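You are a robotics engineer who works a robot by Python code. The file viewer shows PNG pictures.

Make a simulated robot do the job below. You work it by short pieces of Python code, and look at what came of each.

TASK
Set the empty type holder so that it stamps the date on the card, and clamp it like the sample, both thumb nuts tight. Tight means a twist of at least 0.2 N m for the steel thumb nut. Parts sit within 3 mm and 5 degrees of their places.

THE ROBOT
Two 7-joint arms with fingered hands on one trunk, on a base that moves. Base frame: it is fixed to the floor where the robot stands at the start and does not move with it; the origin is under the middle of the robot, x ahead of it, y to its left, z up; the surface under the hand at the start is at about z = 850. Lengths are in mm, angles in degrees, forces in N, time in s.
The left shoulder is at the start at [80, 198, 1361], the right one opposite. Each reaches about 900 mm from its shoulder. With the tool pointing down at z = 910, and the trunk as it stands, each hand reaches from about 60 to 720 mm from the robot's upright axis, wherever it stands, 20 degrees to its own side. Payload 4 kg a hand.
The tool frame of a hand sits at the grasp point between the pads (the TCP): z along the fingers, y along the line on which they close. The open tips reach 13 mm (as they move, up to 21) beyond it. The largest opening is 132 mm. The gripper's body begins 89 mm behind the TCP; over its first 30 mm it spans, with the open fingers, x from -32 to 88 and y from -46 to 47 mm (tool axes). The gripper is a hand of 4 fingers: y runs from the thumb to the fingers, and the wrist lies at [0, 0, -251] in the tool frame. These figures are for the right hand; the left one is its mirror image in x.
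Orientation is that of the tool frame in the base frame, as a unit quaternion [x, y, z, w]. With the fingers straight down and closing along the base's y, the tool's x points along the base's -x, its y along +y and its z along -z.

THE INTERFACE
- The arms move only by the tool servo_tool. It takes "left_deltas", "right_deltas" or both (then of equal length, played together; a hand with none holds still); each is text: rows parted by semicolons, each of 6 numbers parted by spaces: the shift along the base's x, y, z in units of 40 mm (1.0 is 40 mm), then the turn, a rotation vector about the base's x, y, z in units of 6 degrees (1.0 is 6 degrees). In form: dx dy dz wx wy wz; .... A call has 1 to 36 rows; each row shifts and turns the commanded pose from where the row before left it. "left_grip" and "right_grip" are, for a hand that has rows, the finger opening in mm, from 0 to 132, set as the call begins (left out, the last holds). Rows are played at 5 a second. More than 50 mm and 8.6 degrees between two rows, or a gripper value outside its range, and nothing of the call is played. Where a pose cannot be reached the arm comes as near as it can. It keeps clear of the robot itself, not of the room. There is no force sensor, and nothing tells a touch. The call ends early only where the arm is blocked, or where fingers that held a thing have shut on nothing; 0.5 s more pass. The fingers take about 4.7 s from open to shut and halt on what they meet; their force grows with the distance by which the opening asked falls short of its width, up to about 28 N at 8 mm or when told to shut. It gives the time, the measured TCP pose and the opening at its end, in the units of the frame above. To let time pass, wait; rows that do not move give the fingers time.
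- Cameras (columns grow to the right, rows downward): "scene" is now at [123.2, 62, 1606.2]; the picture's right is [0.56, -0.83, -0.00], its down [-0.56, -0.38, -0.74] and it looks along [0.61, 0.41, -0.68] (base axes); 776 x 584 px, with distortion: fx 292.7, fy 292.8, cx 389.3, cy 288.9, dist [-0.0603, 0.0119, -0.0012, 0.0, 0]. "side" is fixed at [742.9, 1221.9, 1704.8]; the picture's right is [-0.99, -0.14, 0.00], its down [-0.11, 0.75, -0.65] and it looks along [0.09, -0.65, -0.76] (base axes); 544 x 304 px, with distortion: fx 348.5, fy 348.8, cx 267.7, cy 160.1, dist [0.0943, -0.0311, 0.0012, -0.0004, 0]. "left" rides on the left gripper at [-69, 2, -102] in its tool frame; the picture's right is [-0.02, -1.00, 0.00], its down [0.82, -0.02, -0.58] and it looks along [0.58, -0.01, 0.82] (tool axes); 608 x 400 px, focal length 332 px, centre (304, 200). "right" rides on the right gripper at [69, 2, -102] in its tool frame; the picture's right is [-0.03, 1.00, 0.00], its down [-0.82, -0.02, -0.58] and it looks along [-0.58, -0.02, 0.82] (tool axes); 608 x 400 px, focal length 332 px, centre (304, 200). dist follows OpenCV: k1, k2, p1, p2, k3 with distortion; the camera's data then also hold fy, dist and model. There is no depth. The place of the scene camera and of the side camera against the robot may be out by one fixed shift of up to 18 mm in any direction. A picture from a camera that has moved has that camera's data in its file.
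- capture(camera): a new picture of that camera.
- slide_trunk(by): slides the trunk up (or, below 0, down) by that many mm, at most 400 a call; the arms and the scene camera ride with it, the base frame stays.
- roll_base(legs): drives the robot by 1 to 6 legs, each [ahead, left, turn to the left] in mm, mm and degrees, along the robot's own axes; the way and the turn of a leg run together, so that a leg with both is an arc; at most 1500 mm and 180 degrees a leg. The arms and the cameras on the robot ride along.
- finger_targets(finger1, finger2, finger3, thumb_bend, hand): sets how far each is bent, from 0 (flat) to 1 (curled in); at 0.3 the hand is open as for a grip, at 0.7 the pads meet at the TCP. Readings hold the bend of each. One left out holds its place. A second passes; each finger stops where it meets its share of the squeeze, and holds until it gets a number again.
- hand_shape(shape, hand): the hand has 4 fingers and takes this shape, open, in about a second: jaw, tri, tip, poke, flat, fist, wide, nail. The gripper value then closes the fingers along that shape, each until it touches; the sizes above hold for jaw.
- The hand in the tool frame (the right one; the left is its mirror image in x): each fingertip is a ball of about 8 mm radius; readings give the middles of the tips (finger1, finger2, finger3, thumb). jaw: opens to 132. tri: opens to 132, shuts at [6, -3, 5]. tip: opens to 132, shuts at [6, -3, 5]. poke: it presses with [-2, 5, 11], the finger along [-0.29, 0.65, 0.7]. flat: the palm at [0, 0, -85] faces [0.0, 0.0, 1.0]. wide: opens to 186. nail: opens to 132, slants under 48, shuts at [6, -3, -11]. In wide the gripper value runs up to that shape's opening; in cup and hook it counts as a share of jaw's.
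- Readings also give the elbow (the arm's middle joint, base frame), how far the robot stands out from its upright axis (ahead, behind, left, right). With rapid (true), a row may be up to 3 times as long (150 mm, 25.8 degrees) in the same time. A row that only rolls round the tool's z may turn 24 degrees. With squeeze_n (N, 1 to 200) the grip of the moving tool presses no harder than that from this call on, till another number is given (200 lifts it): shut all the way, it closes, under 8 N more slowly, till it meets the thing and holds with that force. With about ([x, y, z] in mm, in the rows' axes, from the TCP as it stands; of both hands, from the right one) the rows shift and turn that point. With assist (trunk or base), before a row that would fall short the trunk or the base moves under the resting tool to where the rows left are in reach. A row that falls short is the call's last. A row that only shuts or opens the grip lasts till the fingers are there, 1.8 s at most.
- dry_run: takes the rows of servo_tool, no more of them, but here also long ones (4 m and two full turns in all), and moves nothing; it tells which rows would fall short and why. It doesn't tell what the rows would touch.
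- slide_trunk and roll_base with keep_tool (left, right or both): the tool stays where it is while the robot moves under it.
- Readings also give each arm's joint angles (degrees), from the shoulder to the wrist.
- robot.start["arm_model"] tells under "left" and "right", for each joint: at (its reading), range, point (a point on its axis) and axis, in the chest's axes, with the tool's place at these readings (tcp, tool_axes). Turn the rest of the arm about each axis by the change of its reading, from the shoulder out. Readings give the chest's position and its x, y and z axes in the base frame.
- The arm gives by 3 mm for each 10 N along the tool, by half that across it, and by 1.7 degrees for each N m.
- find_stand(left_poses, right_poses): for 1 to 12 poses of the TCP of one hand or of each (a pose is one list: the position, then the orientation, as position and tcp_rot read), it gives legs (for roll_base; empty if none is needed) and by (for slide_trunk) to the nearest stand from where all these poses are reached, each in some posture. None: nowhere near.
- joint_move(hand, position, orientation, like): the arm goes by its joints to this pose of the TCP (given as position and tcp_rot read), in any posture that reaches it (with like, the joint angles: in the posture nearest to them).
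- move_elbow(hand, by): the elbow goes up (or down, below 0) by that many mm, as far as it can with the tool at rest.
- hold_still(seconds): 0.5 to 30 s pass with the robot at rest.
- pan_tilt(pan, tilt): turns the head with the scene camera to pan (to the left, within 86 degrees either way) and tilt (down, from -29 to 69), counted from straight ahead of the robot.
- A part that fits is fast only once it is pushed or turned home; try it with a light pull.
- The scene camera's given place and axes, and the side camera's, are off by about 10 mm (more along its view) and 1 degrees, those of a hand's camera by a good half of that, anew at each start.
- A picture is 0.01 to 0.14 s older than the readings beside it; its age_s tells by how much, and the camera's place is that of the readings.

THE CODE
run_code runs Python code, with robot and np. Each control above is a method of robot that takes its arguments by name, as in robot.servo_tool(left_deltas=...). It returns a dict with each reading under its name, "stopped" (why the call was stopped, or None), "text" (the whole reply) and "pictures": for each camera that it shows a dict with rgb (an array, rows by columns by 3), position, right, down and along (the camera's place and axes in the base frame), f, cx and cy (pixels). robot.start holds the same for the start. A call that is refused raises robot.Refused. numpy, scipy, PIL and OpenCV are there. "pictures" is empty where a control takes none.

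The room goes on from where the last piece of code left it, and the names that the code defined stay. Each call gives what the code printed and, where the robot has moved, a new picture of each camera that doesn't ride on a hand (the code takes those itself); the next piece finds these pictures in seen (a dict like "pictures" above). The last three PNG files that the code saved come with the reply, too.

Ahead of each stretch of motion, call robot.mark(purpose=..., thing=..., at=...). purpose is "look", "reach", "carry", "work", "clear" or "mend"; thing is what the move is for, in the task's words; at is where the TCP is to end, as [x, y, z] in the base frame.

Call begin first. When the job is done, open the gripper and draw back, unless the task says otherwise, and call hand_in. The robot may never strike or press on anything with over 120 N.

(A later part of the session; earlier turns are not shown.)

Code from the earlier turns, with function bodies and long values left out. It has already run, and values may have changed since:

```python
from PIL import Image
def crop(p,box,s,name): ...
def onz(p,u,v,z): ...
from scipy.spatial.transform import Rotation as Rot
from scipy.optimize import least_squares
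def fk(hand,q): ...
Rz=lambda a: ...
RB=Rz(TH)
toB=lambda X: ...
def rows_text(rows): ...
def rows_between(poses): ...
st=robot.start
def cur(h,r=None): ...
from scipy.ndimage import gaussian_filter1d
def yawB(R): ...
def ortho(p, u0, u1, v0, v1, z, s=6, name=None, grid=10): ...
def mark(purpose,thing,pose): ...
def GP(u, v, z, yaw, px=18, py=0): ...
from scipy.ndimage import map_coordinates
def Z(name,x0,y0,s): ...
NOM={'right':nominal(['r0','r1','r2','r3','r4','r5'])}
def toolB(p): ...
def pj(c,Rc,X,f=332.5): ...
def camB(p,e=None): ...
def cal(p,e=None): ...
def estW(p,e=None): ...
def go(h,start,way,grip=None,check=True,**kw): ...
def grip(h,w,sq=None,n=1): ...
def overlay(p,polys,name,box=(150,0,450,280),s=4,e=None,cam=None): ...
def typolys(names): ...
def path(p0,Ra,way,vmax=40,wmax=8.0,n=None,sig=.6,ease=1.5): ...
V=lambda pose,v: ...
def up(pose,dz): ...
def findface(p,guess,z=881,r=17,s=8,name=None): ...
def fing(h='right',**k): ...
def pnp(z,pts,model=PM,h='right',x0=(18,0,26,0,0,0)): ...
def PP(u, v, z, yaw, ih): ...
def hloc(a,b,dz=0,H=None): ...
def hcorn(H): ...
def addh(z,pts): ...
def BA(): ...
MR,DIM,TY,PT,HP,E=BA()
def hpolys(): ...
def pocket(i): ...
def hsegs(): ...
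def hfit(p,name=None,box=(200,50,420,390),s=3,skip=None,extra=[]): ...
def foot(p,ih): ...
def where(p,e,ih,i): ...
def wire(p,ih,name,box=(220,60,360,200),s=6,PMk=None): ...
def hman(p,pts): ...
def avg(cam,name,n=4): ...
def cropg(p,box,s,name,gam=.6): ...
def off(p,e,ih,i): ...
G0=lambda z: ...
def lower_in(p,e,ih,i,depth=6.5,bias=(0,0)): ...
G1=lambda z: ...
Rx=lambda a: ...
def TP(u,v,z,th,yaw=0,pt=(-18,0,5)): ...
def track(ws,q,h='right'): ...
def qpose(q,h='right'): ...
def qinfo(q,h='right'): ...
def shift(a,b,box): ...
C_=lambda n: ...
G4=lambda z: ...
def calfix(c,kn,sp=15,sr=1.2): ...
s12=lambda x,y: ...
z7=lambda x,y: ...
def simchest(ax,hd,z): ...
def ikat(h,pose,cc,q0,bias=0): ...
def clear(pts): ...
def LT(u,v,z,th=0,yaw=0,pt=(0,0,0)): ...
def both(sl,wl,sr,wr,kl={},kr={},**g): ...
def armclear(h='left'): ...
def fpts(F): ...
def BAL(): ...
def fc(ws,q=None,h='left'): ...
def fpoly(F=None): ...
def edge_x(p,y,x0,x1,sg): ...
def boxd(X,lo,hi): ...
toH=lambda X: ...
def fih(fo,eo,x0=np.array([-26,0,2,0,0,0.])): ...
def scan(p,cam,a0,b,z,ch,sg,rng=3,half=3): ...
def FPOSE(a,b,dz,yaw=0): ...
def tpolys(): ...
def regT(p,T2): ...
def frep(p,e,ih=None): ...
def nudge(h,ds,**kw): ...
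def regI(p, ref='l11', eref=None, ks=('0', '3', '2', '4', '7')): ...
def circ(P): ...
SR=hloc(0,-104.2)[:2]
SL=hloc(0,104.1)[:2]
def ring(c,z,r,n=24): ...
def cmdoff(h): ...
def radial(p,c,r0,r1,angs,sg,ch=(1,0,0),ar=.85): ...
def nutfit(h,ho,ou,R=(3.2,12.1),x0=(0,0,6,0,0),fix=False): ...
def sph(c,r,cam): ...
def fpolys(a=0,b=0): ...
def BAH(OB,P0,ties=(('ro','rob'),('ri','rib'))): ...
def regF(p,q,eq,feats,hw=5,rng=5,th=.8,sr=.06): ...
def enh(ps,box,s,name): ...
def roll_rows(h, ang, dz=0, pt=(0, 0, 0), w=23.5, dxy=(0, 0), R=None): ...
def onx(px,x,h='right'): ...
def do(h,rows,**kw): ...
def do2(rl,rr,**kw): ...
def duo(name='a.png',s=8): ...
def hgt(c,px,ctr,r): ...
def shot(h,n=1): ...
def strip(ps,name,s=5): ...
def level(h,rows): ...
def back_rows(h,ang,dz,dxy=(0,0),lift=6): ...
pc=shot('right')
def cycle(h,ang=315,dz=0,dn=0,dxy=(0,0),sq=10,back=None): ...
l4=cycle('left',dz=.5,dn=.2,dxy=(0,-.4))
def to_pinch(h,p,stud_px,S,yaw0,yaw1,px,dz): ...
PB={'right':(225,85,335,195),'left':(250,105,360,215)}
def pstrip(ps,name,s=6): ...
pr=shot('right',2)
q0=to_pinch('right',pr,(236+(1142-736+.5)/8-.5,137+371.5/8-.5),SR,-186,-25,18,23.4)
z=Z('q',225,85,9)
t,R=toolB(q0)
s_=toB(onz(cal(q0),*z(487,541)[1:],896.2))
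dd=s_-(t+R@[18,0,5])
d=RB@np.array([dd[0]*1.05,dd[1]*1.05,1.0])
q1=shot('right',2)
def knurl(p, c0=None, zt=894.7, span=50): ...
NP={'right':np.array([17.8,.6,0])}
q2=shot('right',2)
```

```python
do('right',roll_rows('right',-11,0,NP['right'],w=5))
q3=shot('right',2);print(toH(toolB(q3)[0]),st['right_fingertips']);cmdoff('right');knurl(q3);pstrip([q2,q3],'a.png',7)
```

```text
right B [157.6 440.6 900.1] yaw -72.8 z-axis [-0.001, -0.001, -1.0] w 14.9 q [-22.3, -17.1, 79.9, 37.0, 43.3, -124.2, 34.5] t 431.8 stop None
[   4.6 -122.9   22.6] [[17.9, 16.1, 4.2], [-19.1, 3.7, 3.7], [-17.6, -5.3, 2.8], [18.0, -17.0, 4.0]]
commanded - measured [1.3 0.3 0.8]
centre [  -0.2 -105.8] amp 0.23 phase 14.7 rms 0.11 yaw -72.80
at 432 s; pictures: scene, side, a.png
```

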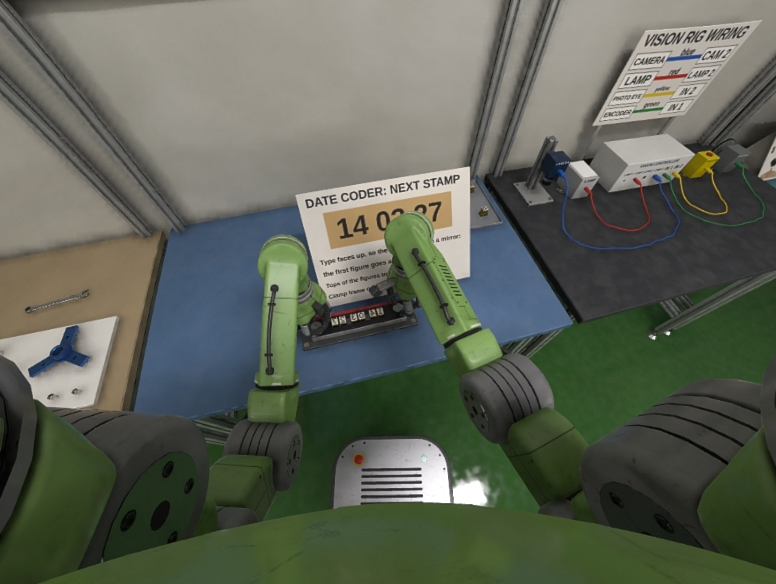

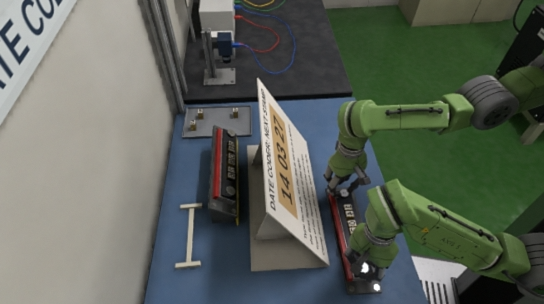

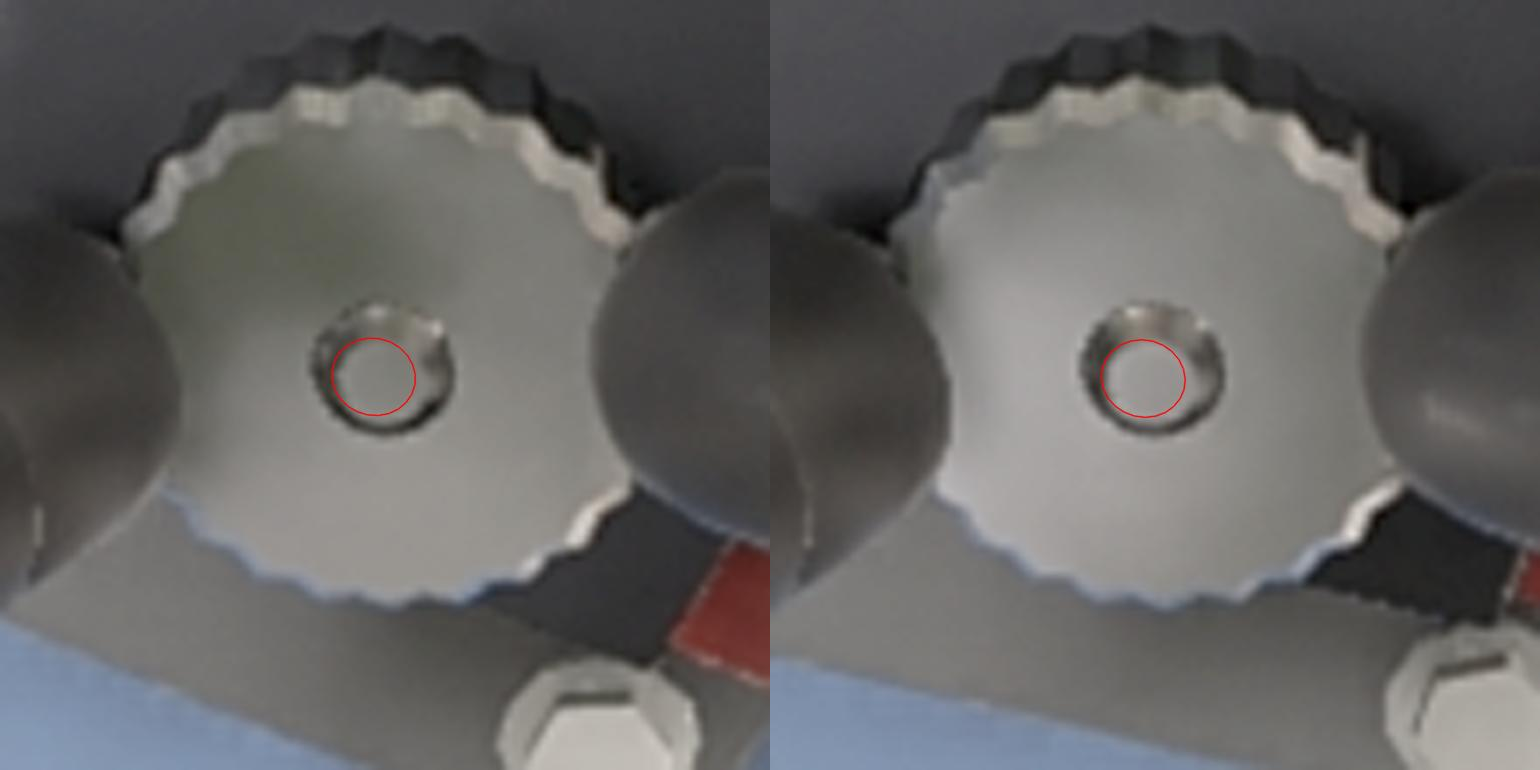

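```python
def twist(h,ang,dz=0,w=6):
    do(h,roll_rows(h,ang,dz,NP[h],w=w));q=shot(h,2);print(toH(toolB(q)[0]),st[h+'_fingertips']);cmdoff(h);knurl(q);return q
q4=twist('right',-22.5);pstrip([q3,q4],'a.png',7)
```

```text
right B [151.9 439.8 905.8] yaw -95.6 z-axis [0.008, 0.003, -1.0] w 13.2 q [-22.3, -20.3, 85.0, 34.6, 42.2, -122.2, 56.2] t 433.2 stop None
[  -1.  -123.4   28.1] [[17.8, 11.7, 3.2], [-19.1, 3.7, 3.7], [-17.6, -5.3, 2.8], [18.0, -12.2, 2.2]]
commanded - measured [ 0.   0.6 -4.8]
centre [  -1.3 -106. ] amp 0.23 phase 14.6 rms 1.04 yaw -95.59
at 433 s; pictures: scene, side, a.png
```

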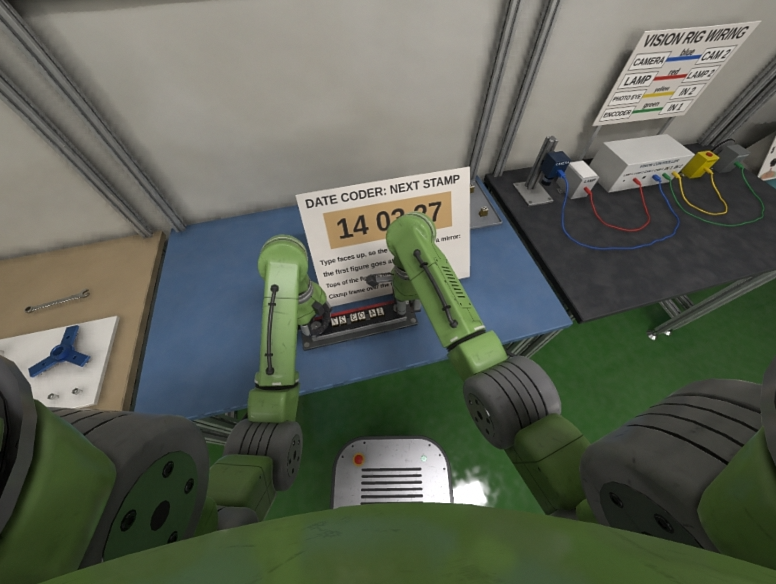

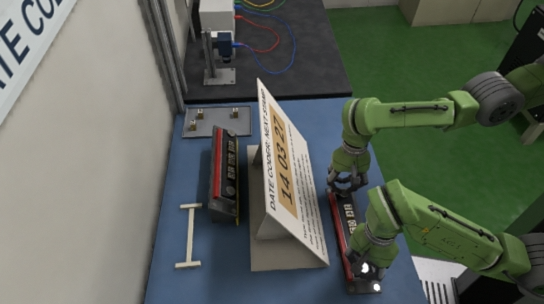

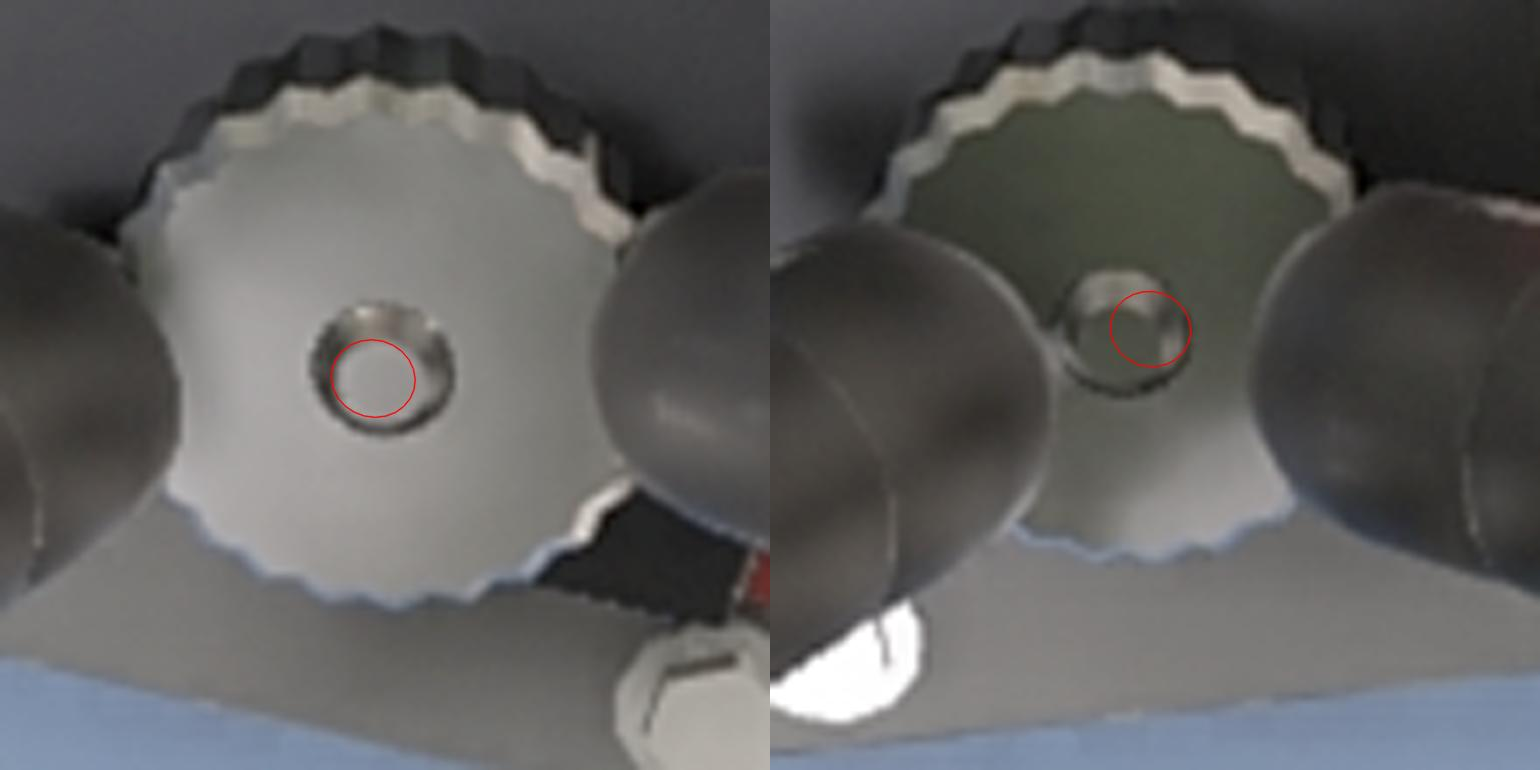

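```python
ims=[]
for q in(q0,q1,q2,q3,q4):
    ims.append(ortho(cal(q),60,260,400,560,877,2.5))
Image.fromarray(np.hstack(ims)).save('a.png')
for q in(pc,q0,q1,q2,q3,q4):
    s=q['st'];R1=Rot.from_quat(s['right_tcp_rot']).as_matrix();R2=np.stack([q['right'],q['down'],q['along']],1)@NOM['right'][1].T
    C=np.array(s['chest axes']).T;R3=C@fk('right',s['right_joint angles'])[1];print(np.round([yawB(R1),yawB(R2),yawB(R3)],2).tolist())
crop(q3,(0,0,608,400),2,'b.png')
```

```text
[173.95, 174.01, 173.96]
[-24.64, -24.77, -24.75]
[-24.76, -24.79, -24.94]
[-62.11, -62.08, -62.15]
[-72.82, -72.77, -72.8]
[-95.6, -95.59, -95.68]
at 433 s; pictures: a.png, b.png
```

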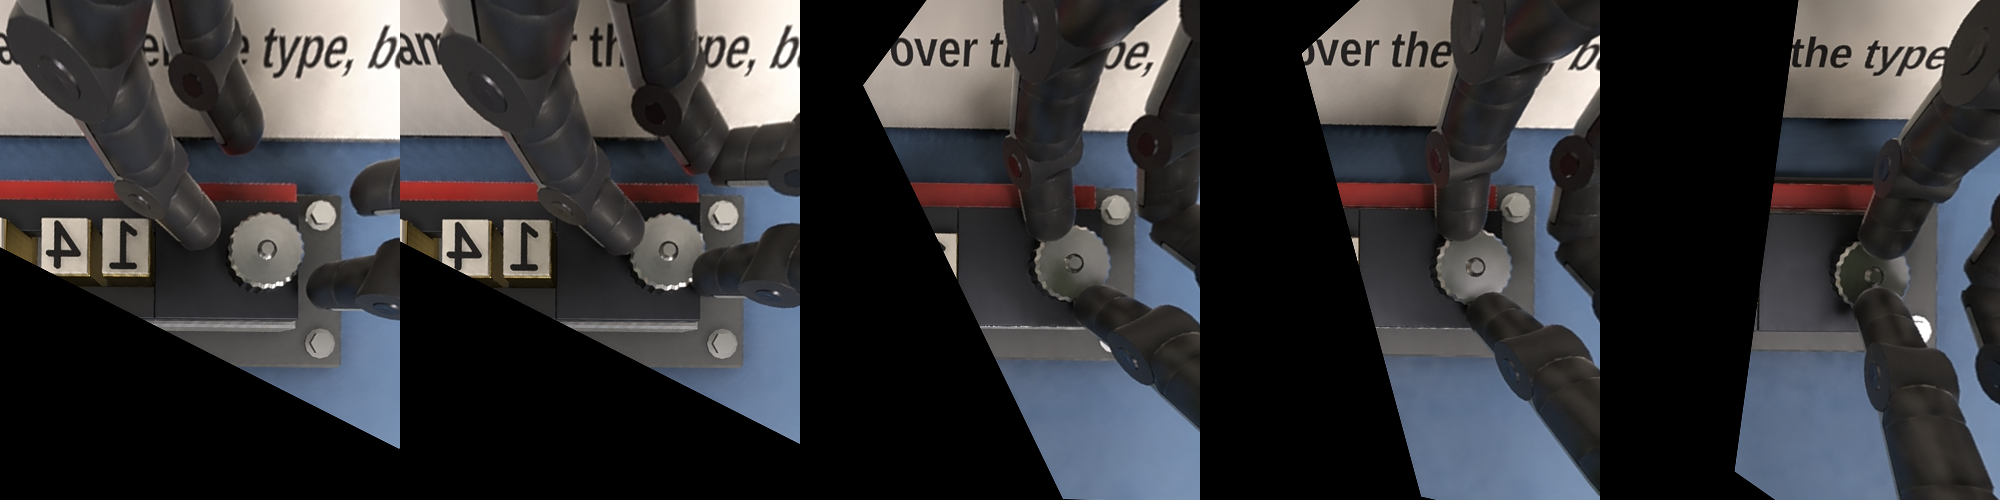

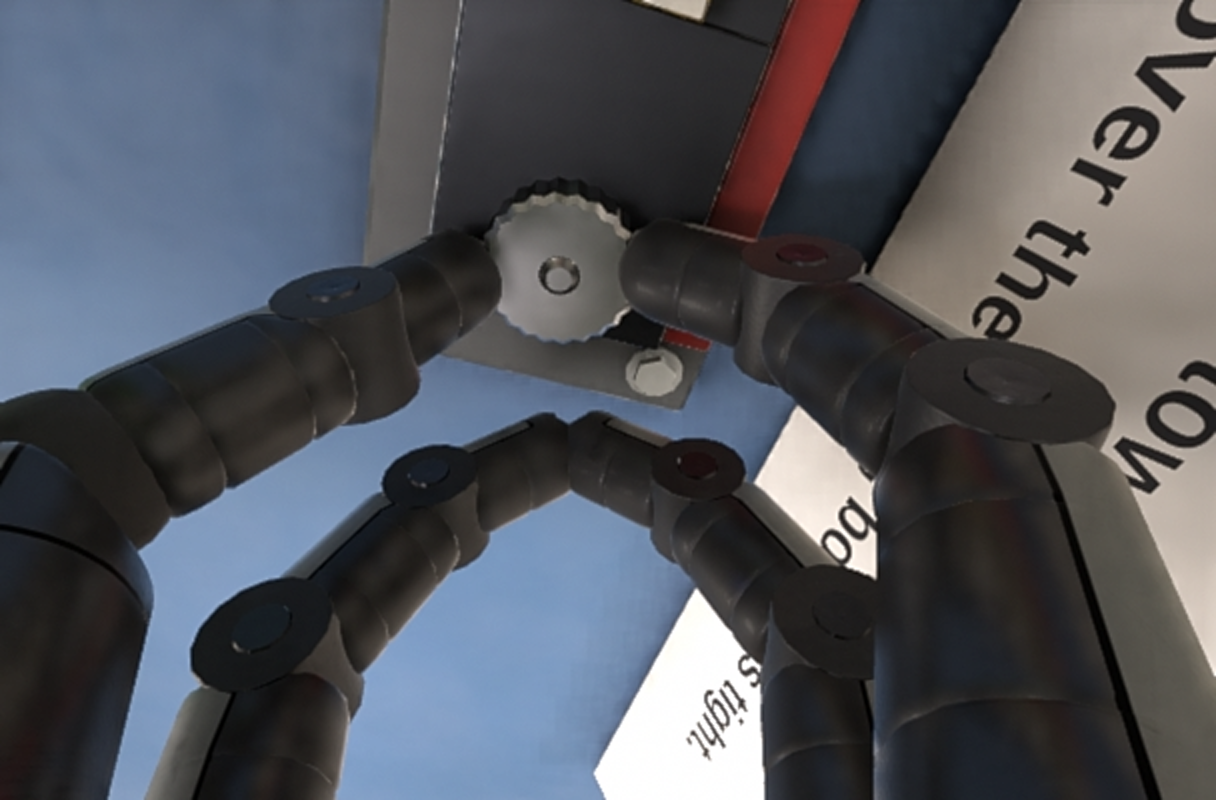

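```python
def yaw3(q):
    h=q['cam'];s=q['st'];R1=Rot.from_quat(s[h+'_tcp_rot']).as_matrix();R2=np.stack([q['right'],q['down'],q['along']],1)@NOM[h][1].T
    R3=np.array(s['chest axes']).T@fk(h,s[h+'_joint angles'])[1];y=[yawB(R1),yawB(R2),yawB(R3)];print('yaw',np.round(y,2).tolist(),'mean %.2f'%np.mean(y));return np.mean(y)
grip('right',33)
q5=shot('right',2);yaw3(q5);print(toH(toolB(q5)[0]));cmdoff('right');knurl(q5)
pl=shot('left',2);sh=shift(l4[2],pl,(288,188,316,212));print(sh)
mark('work','thumb nut at the left',GP(*SL,901,-90,-18))
grip('left',16)
pl=shot('left',2);strip([pl],'b.png',8);pstrip([q5],'a.png',8)
```

```text
w 33.5 [[18.1, 24.9, 5.0], [-17.4, 24.1, 5.1], [-17.3, -23.8, 5.1], [18.1, -27.2, 5.9]] t 434.5 None
yaw [-95.93, -95.79, -95.94] mean -95.89
[  -1.2 -122.6   23.7]
commanded - measured [-0.3 -1.  -0.3]
centre [  -0.7 -105.1] amp 0.22 phase 14.0 rms 0.11 yaw -95.86
[0.82, -0.95, 0.86]
w 15.9 [[-17.7, 16.1, 4.6], [17.9, 16.0, 4.6], [18.1, -15.7, 5.4], [-19.4, -16.4, 4.9]] t 435.6 None
at 436 s; pictures: scene, side, b.png, a.png
```

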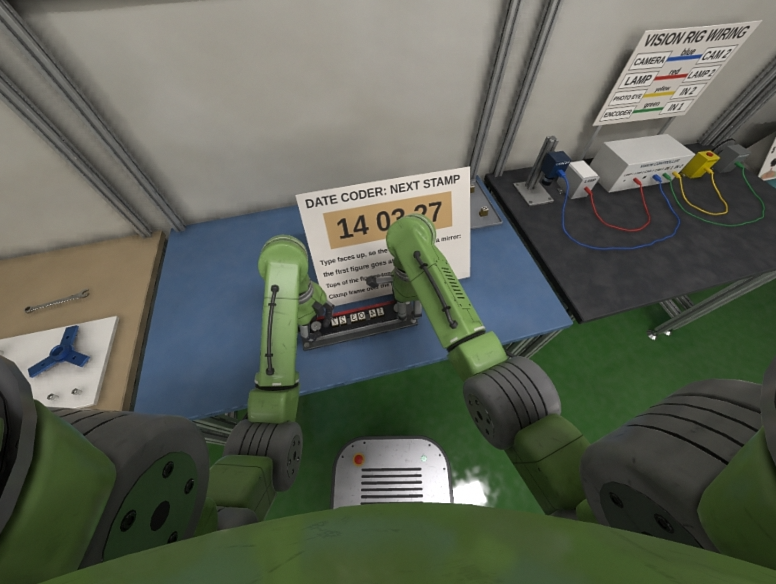

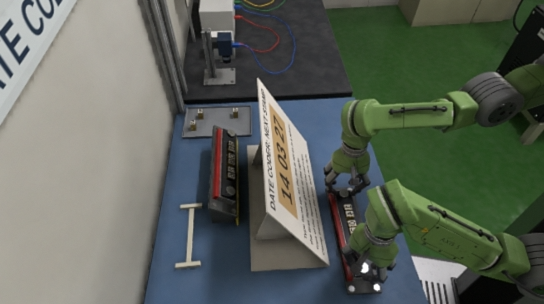

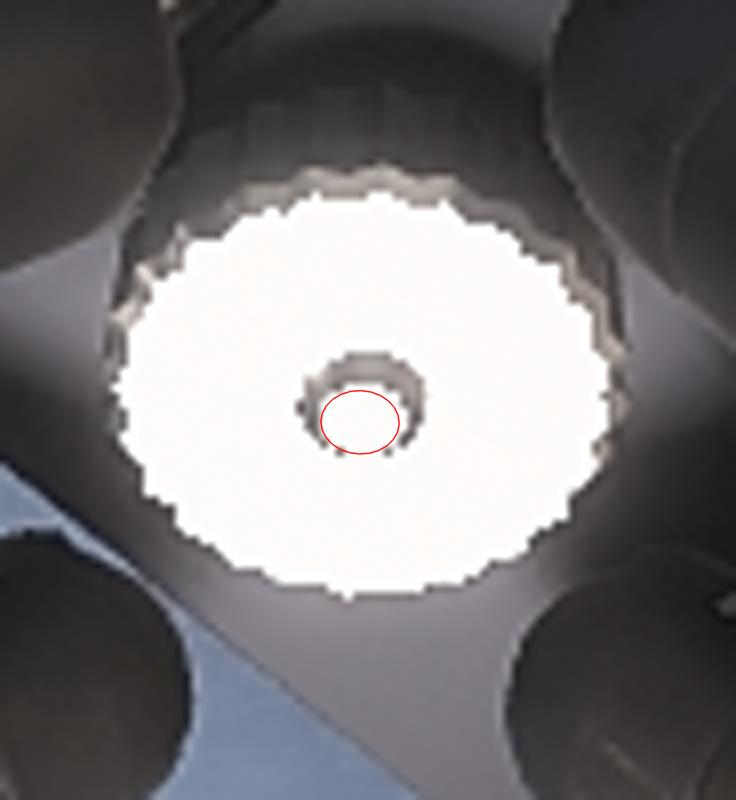

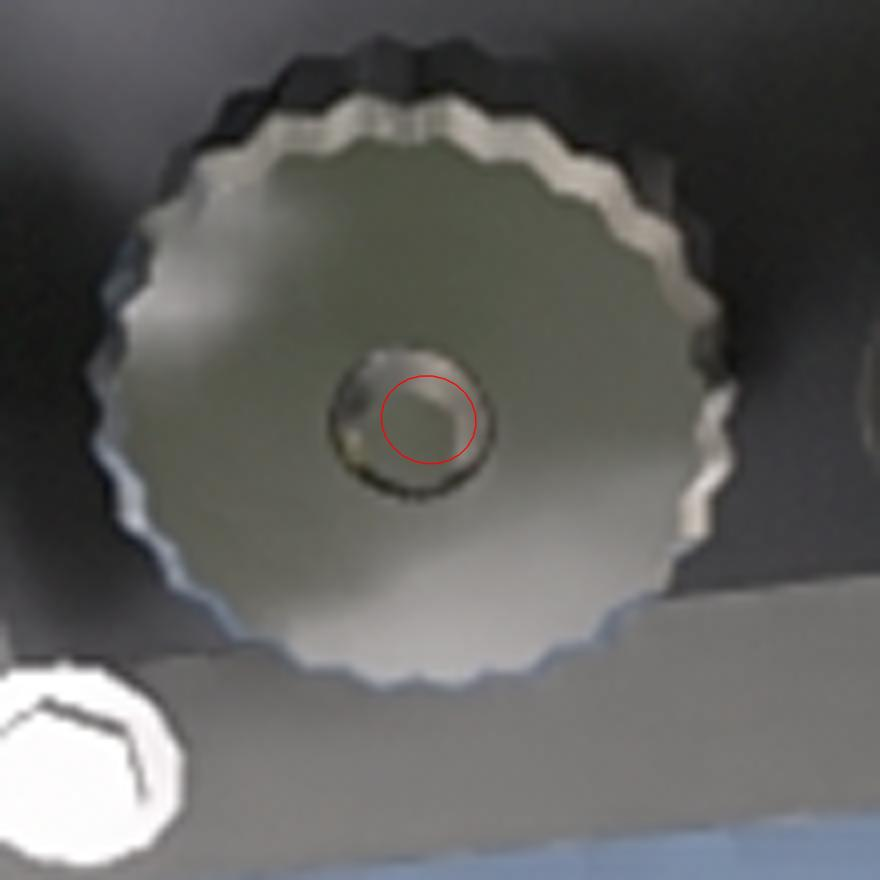

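```python
k0=to_pinch('left',pl,(256+364.5/8-.5,150+421.5/8-.5),SL,-315.6,-25,-18,23.2)
print(toH(toolB(k0)[0]),st['left_fingertips']);pstrip([k0],'a.png',9);yaw3(k0);knurl(k0)
overlay(k0,fpolys()+tpolys(),'b.png',(120,0,480,300),3)
```

```text
stud seen at [ -0.8 104.3  18.8]
left B [139.3 677.8 901.7] yaw -24.9 z-axis [-0.003, -0.001, -1.0] w 34.0 q [-1.9, -50.7, 93.1, 58.0, 44.1, -125.3, 125.0] t 440.5 stop None
commanded - measured [-0.9 -1.9 -0.9]
[-16.9 113.   23.6] [[-18.5, 24.5, 5.2], [18.7, 25.7, 4.7], [17.9, -24.5, 4.8], [-18.9, -25.0, 4.6]]
yaw [-24.88, -24.86, -24.91] mean -24.89
centre [ -0.3 105.7] amp 0.22 phase 13.0 rms 0.11 yaw -24.87
at 441 s; pictures: scene, side, a.png, b.png
```

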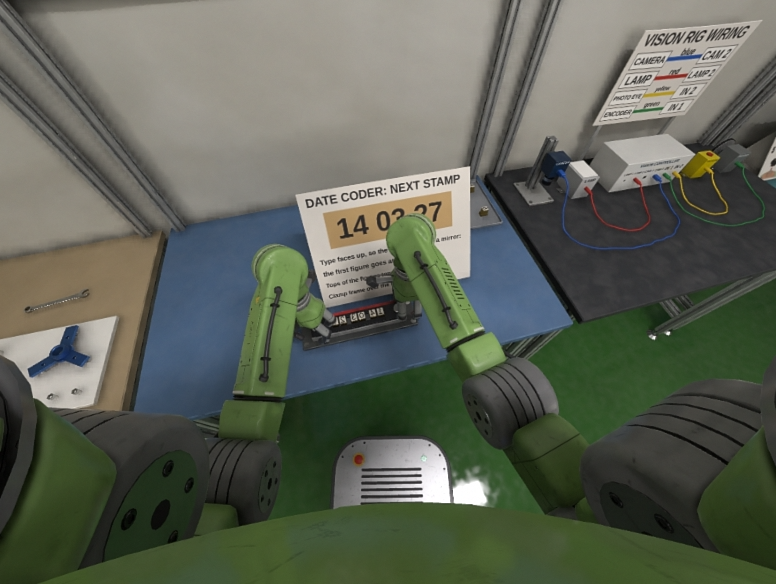

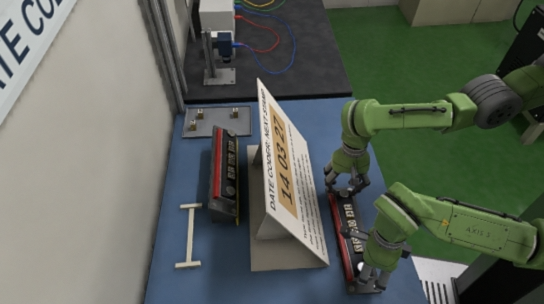

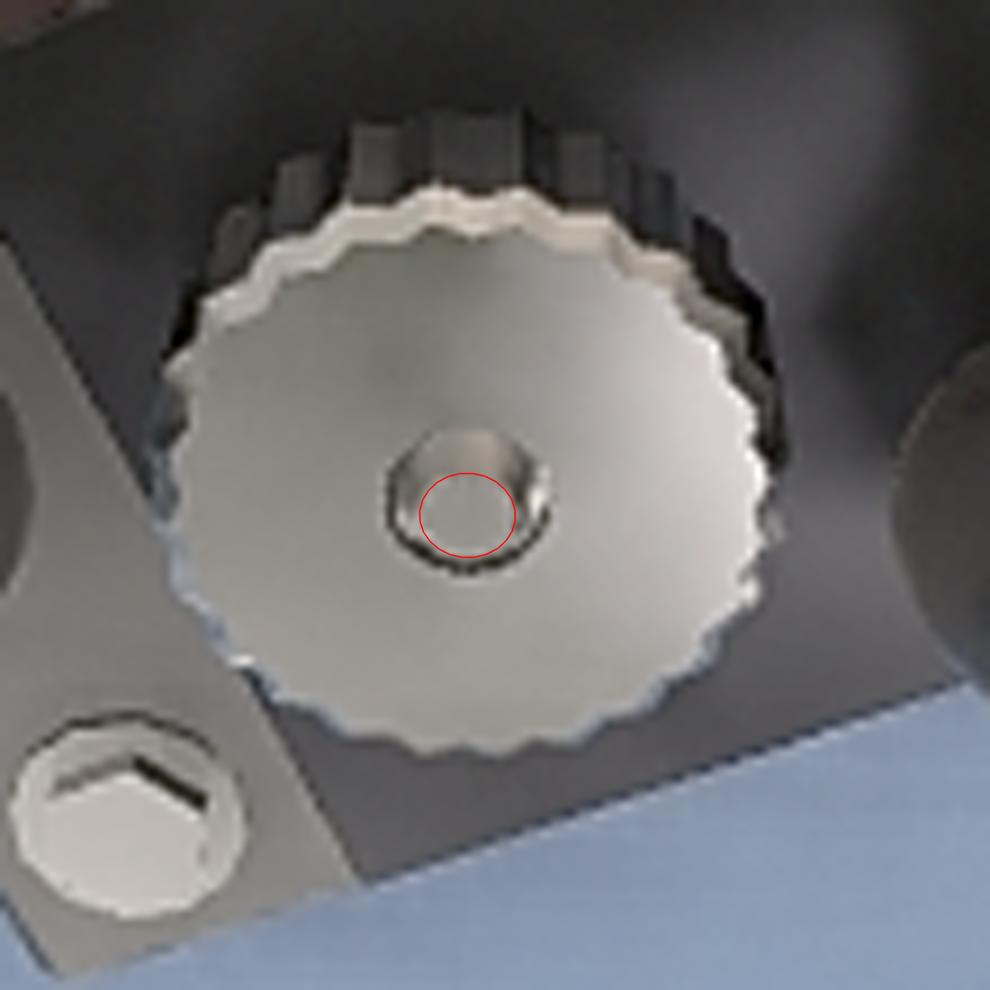

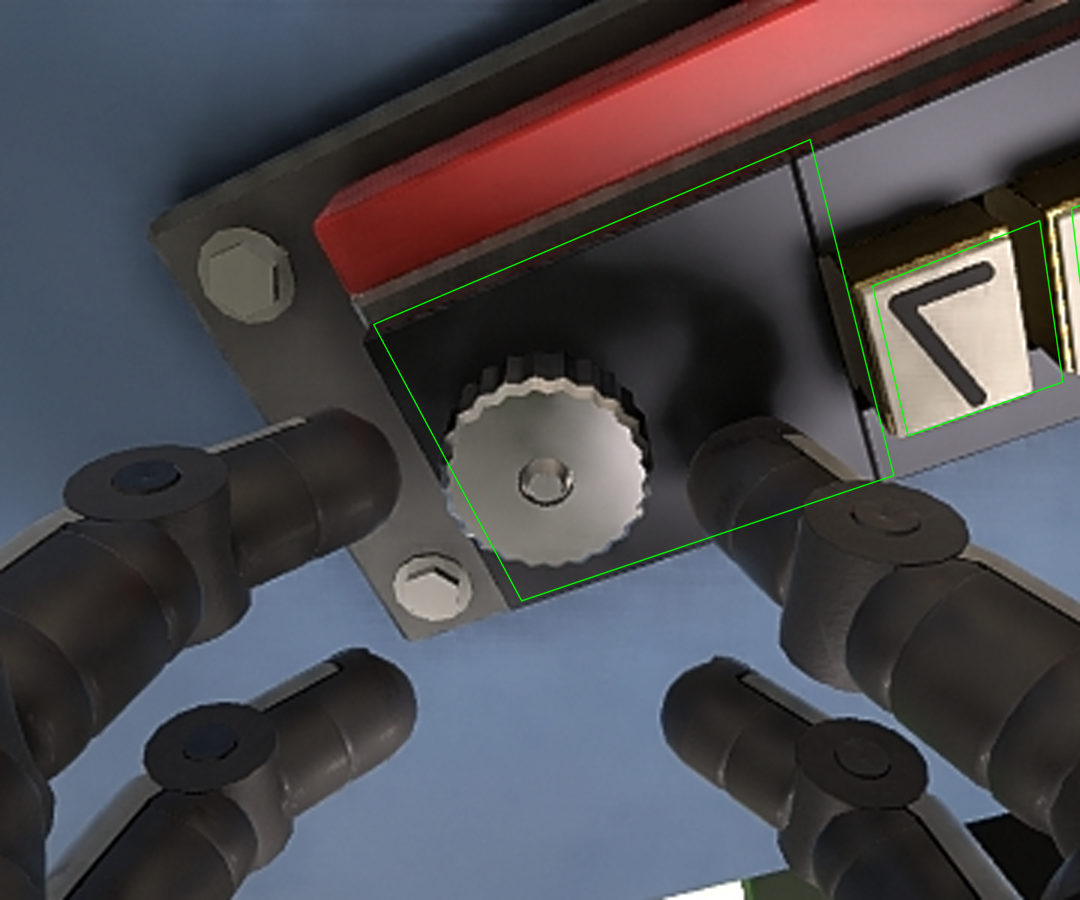

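```python
do('left',[[0,0,-1.2/40,0,0,0]],left_grip=31)
k0b=shot('left');print(toH(toolB(k0b)[0]),shift(k0,k0b,(280,135,325,185)));y0=yaw3(k0b)
grip('left',0,200)
k1=shot('left',2);print(toH(toolB(k1)[0]));cmdoff('left');yaw3(k1);knurl(k1)
NP['left']=np.array([-18,0,0.])
k2=twist('left',-11,w=5);yaw3(k2);pstrip([k1,k2],'a.png',7)
```

```text
left B [138.5 676.1 900. ] yaw -24.9 z-axis [-0.004, -0.001, -1.0] w 29.4 q [-2.0, -50.6, 92.9, 58.0, 43.9, -125.0, 124.9] t 441.2 stop None
[-18.  111.3  22.2] [0.2, 1.24, 0.98]
yaw [-24.88, -24.96, -24.93] mean -24.92
w 13.4 [[-18.6, 18.0, 4.2], [17.8, 5.6, 3.8], [18.6, -4.6, 5.2], [-18.7, -15.6, 3.4]] t 443.1 None
[-17.9 112.   22.3]
commanded - measured [ 0.1 -0.4 -0.9]
yaw [-24.88, -24.87, -24.93] mean -24.90
centre [ -1.  105.5] amp 0.23 phase 12.4 rms 0.13 yaw -24.88
left B [141.6 677.5 905.5] yaw -36.0 z-axis [0.002, 0.004, -1.0] w 12.0 q [-1.5, -48.3, 89.7, 61.0, 45.5, -128.0, 115.1] t 444.4 stop None
[-15.2 114.   27.4] [[-17.5, 14.9, 1.9], [17.8, 5.6, 3.8], [18.6, -4.6, 5.2], [-18.7, -11.2, 2.1]]
commanded - measured [-1.3  0.8 -5.5]
centre [ -2.  104.4] amp 0.20 phase 6.4 rms 0.79 yaw -35.99
yaw [-36.0, -35.97, -36.04] mean -36.01
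at 444 s; pictures: scene, side, a.png
```

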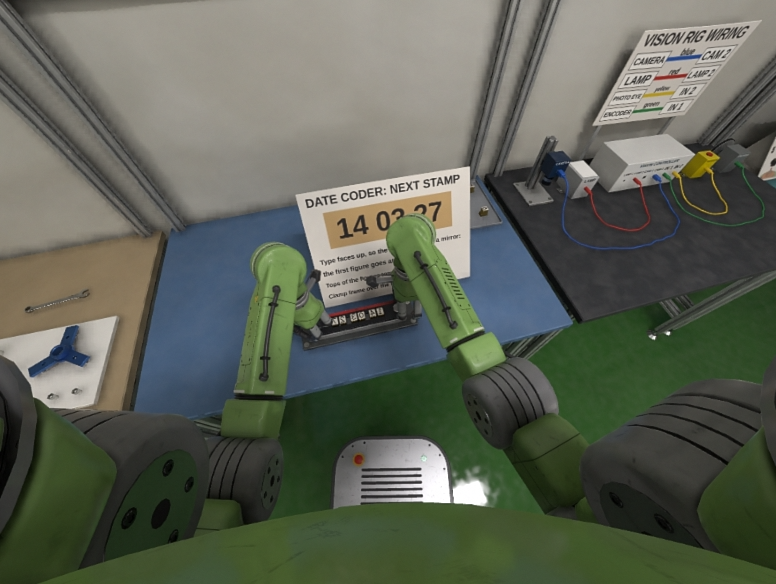

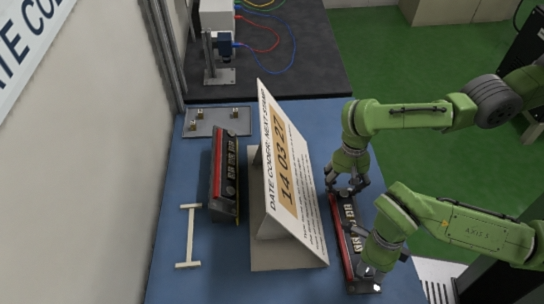

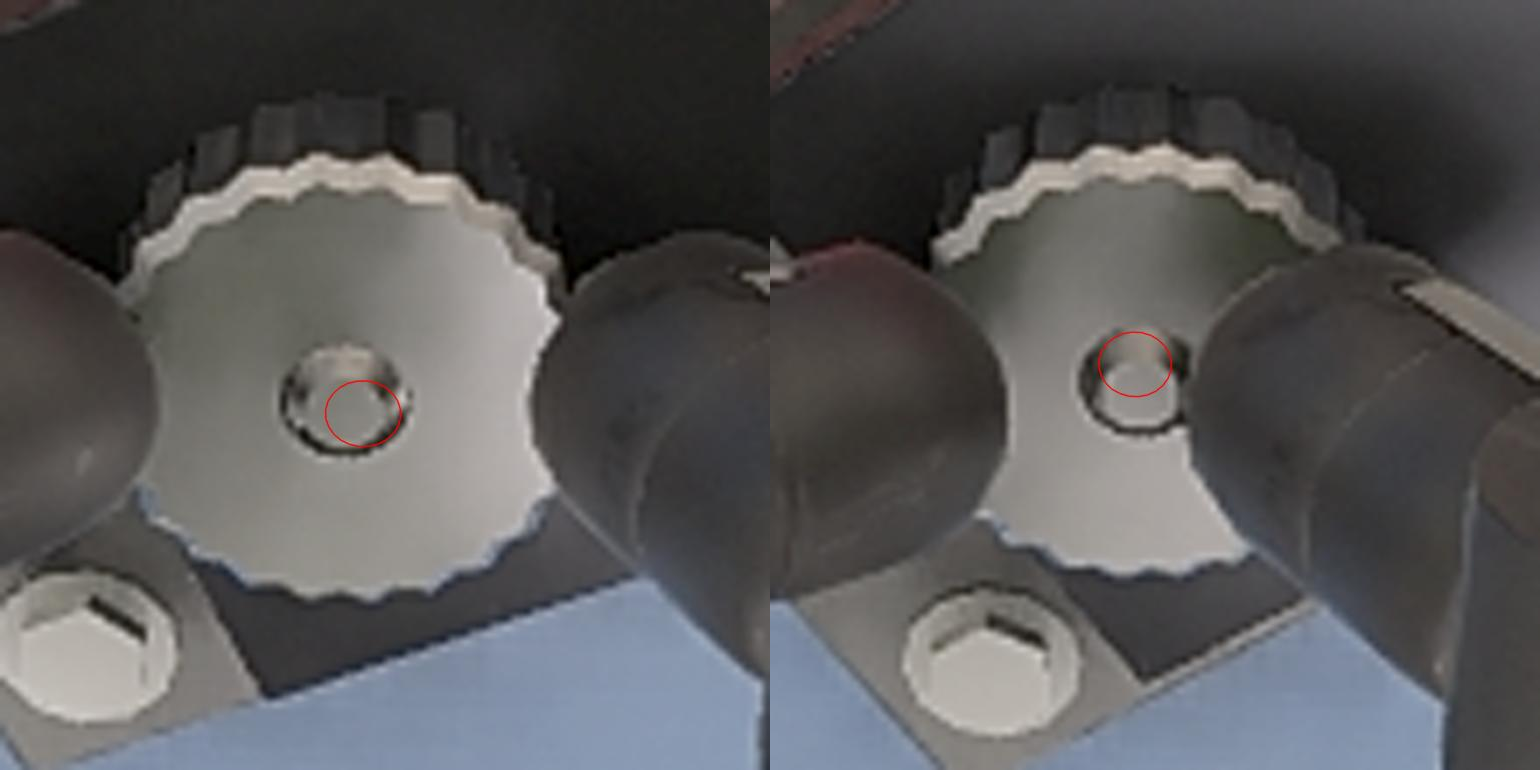

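```python
grip('left',33)
k3=shot('left',2);yaw3(k3);print(toH(toolB(k3)[0]));knurl(k3)
mark('work','thumb nut at the right',GP(*SR,900,-115,18))
q5=shot('right',2);t,R=toolB(q5);print(toH(t),toH(t+R@[18,0,5]));knurl(q5)
d=RB@R@np.array([-.7,-.8,0])+[0,0,-.9]
do('right',[[*(d/40),0,0,0]],right_grip=30)
q5b=shot('right');yaw3(q5b)
grip('right',0,200)
do('right',[[0,0,-2.2/40,0,0,0]]*2)
q6=shot('right',2);print(toH(toolB(q6)[0]),st['right_fingertips']);cmdoff('right');yaw3(q6);knurl(q6)
q7=twist('right',-9,w=4);yaw3(q7);pstrip([q6,q7],'a.png',7)
```

```text
w 35.0 [[-17.6, 25.4, 5.4], [18.1, 24.3, 5.3], [18.1, -24.4, 5.1], [-18.0, -25.8, 4.7]] t 445.7 None
yaw [-36.0, -36.01, -36.05] mean -36.02
[-15.2 114.4  22.1]
centre [ -0.7 104. ] amp 0.20 phase 5.1 rms 0.14 yaw -36.01
[  -1.2 -122.7   23.7] [   0.4 -104.8   18.7]
centre [  -0.8 -105.1] amp 0.23 phase 14.5 rms 0.11 yaw -95.84
right B [151.9 440.1 900.8] yaw -95.9 z-axis [0.003, 0.002, -1.0] w 29.3 q [-22.2, -19.8, 82.3, 37.2, 43.1, -123.6, 57.2] t 446.2 stop None
yaw [-95.93, -95.82, -95.94] mean -95.89
w 14.1 [[18.2, 16.4, 3.6], [-16.6, 2.8, 3.9], [-18.6, -6.1, 4.4], [17.6, -18.0, 4.3]] t 448.9 None
right B [151.4 439.3 899.3] yaw -95.9 z-axis [0.005, 0.003, -1.0] w 14.1 q [-22.2, -19.9, 82.1, 37.4, 42.9, -123.3, 56.8] t 449.4 stop None
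[  -1.3 -123.9   21.5] [[18.2, 16.4, 3.6], [-16.6, 2.8, 3.9], [-18.6, -6.1, 4.4], [18.3, -17.1, 4.3]]
commanded - measured [-0.5 -0.5 -3.2]
yaw [-95.85, -95.66, -95.72] mean -95.74
centre [  -0.3 -105.8] amp 0.21 phase 14.2 rms 0.16 yaw -95.75
right B [147.8 440.3 899.8] yaw -104.1 z-axis [0.001, 0.006, -1.0] w 14.1 q [-22.2, -20.8, 83.6, 36.2, 42.7, -122.5, 64.8] t 450.6 stop None
[  -5.2 -123.    21.5] [[18.2, 16.4, 3.6], [-16.6, 2.8, 3.9], [-18.6, -6.1, 4.4], [16.7, -16.7, 3.9]]
commanded - measured [ 0.5 -0.6 -3.8]
centre [  -1.7 -105.3] amp 0.22 phase 10.5 rms 0.12 yaw -104.13
yaw [-104.12, -104.15, -104.15] mean -104.14
at 451 s; pictures: scene, side, a.png
```

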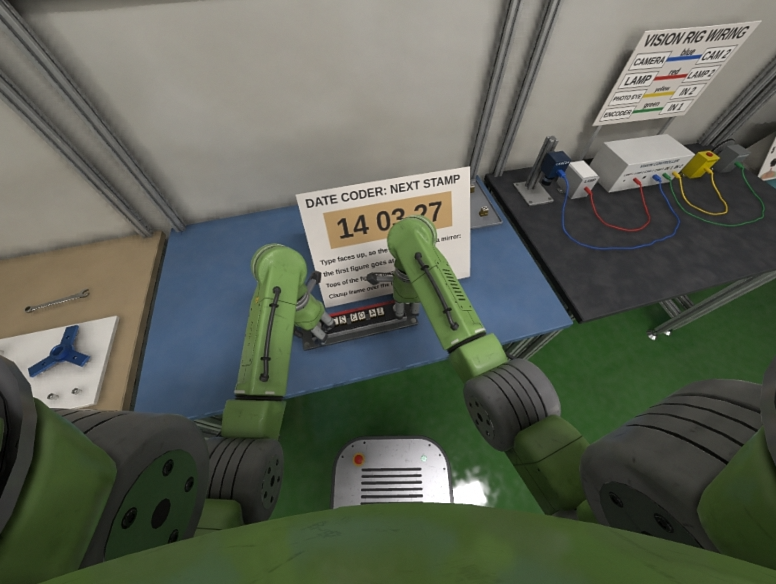

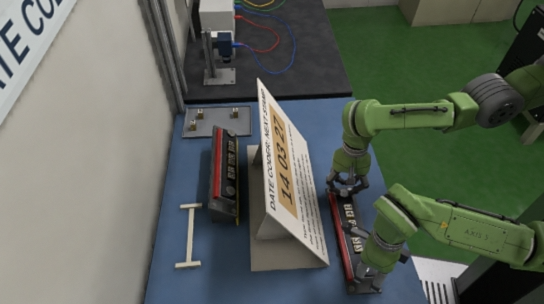

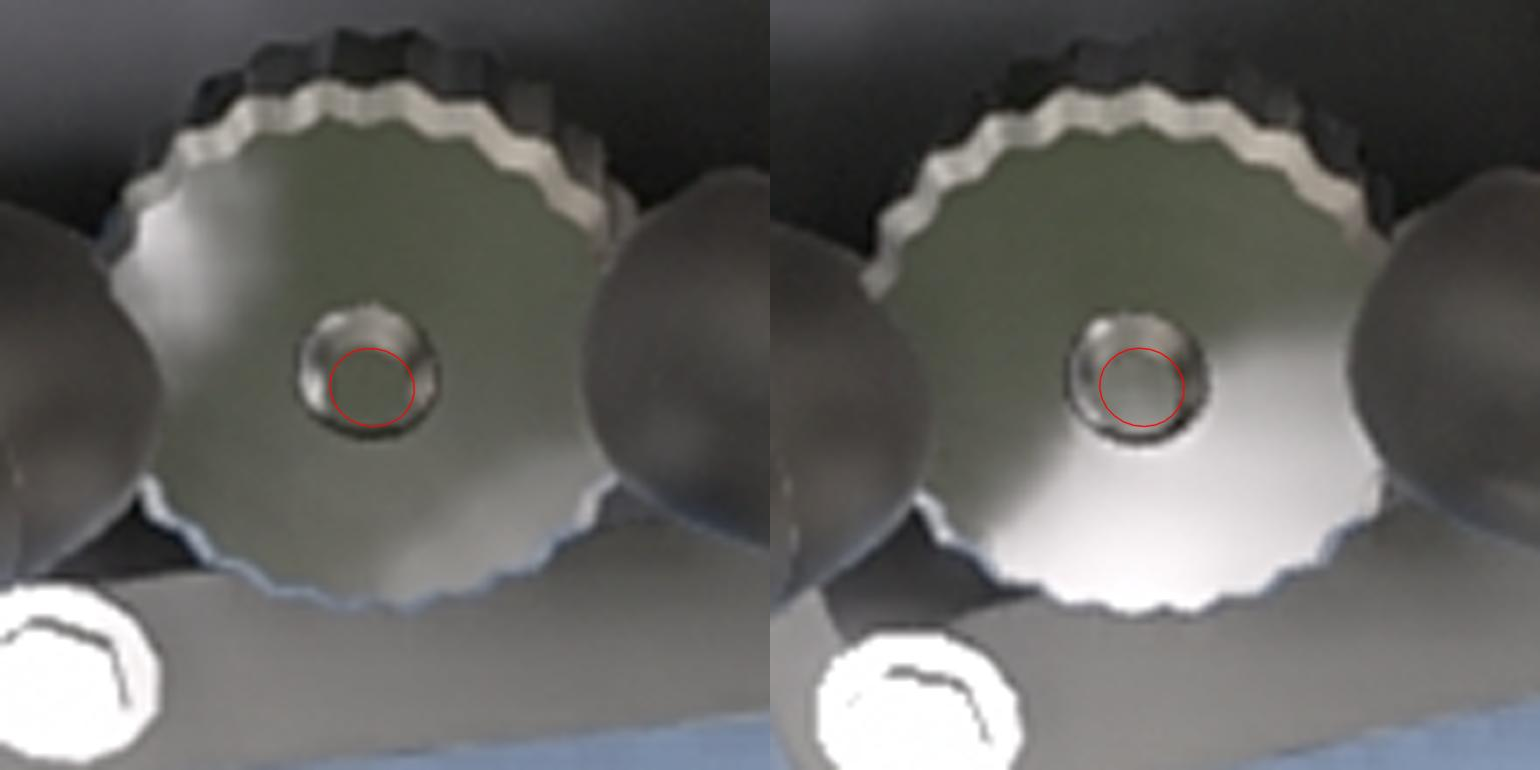

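```python
import inspect
print(cmdoff('right')); print(cmdoff('left'))
```

```text
commanded - measured [ 0.5 -0.6 -3.8]
[ 0.5 -0.6 -3.8]
commanded - measured [ 0.   0.1 -0.1]
[ 0.   0.1 -0.1]
at 451 s; pictures: scene, side
```

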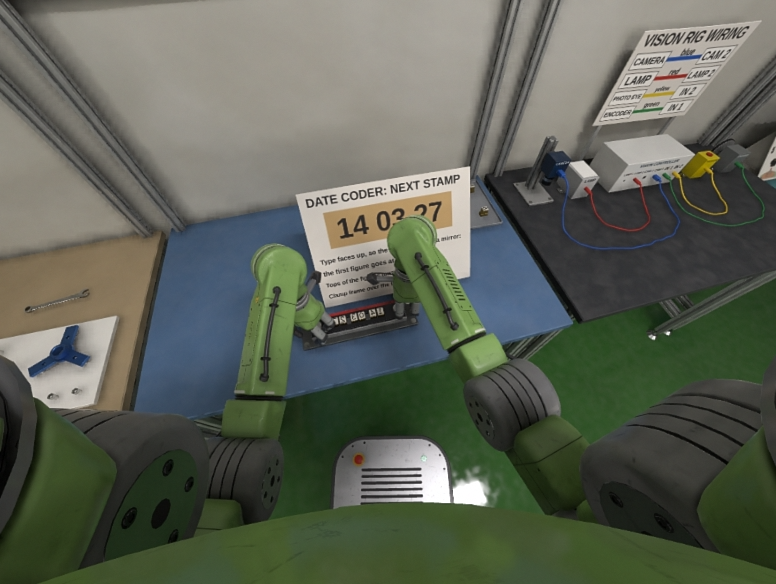

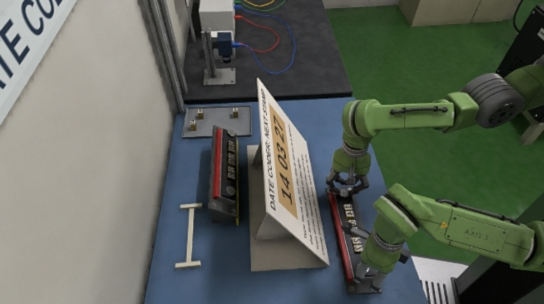

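```python
mark('work','right thumb nut',cur('right'))
q8=twist('right',-9,w=4);y=yaw3(q8);print('cmd',-113.89,'lag',y+113.89)
pstrip([q7,q8],'s',2)
```

```text
right B [144.5 439.8 899.1] yaw -113.4 z-axis [0.002, 0.001, -1.0] w 14.2 q [-22.5, -22.0, 85.4, 35.1, 42.0, -121.7, 73.7] t 451.9 stop None
[  -7.7 -123.4   21.3] [[18.2, 16.4, 3.6], [-16.6, 2.8, 3.9], [-18.6, -6.1, 4.4], [16.7, -16.7, 3.9]]
commanded - measured [ 0.7  1.  -3.1]
centre [  -1.  -106.7] amp 0.20 phase 2.5 rms 0.09 yaw -113.34
yaw [-113.37, -113.3, -113.26] mean -113.31
cmd -113.89 lag 0.579518247149565
Traceback (most recent call last):
  File "code180", line 3, in <module>
    pstrip([q7,q8],'s',2)
    ~~~~~~^^^^^^^^^^^^^^^
  File "code169", line 15, in pstrip
    Image.fromarray(np.hstack(ims)).save(name)
    ~~~~~~~~~~~~~~~~~~~~~~~~~~~~~~~~~~~~^^^^^^
ValueError: unknown file extension:
at 452 s; pictures: scene, side
```

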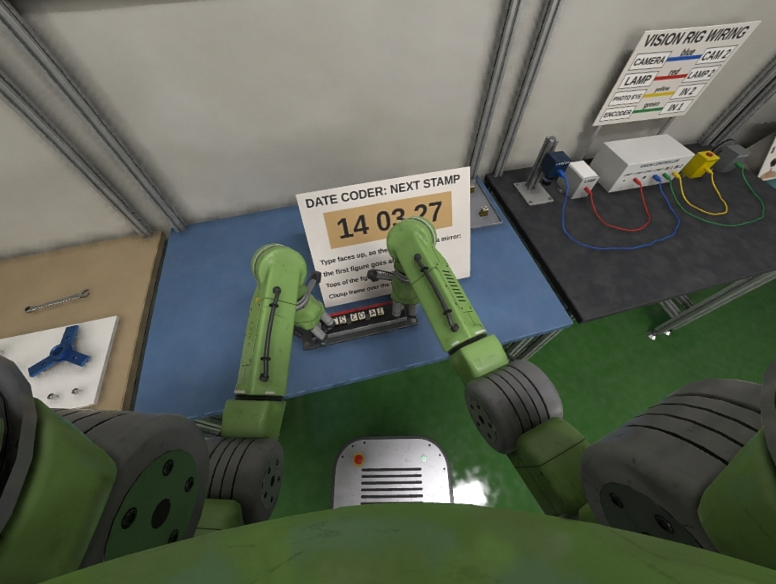

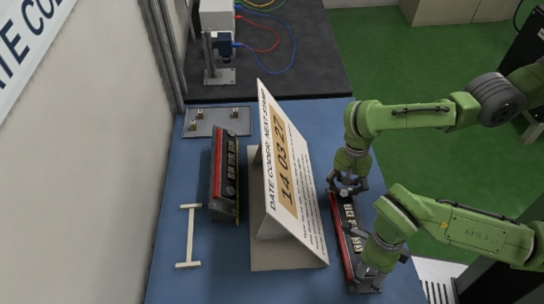

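```python
pstrip([q7,q8],'s.png',3)
```

```text
at 452 s; pictures: s.png
```

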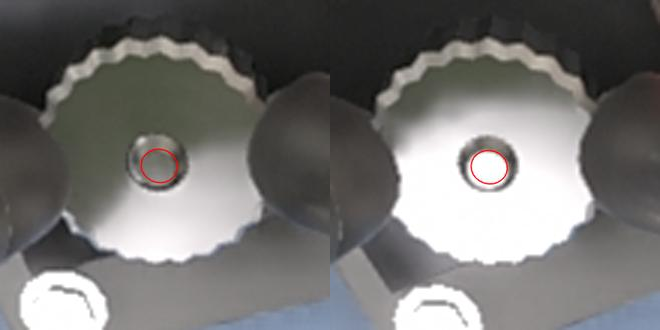

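```python
q9=twist('right',-11,w=4);y=yaw3(q9);print('cmd',-124.89,'lag',y+124.89)
pstrip([q7,q8,q9],'s.png',3)
```

```text
right B [144.1 442.2 899.1] yaw -124.1 z-axis [0.003, 0.003, -1.0] w 14.2 q [-22.7, -23.4, 87.4, 33.8, 41.3, -120.6, 84.2] t 453.2 stop None
[  -9.7 -121.6   21.3] [[18.2, 16.4, 3.6], [-16.6, 2.8, 3.9], [-18.6, -6.1, 4.4], [17.3, -18.6, 3.8]]
commanded - measured [-1.5 -0.3 -3.2]
centre [   0.3 -105.7] amp 0.18 phase 10.0 rms 0.10 yaw -124.14
yaw [-124.11, -124.17, -124.21] mean -124.16
cmd -124.89 lag 0.7293615964765081
at 453 s; pictures: scene, side, s.png
```

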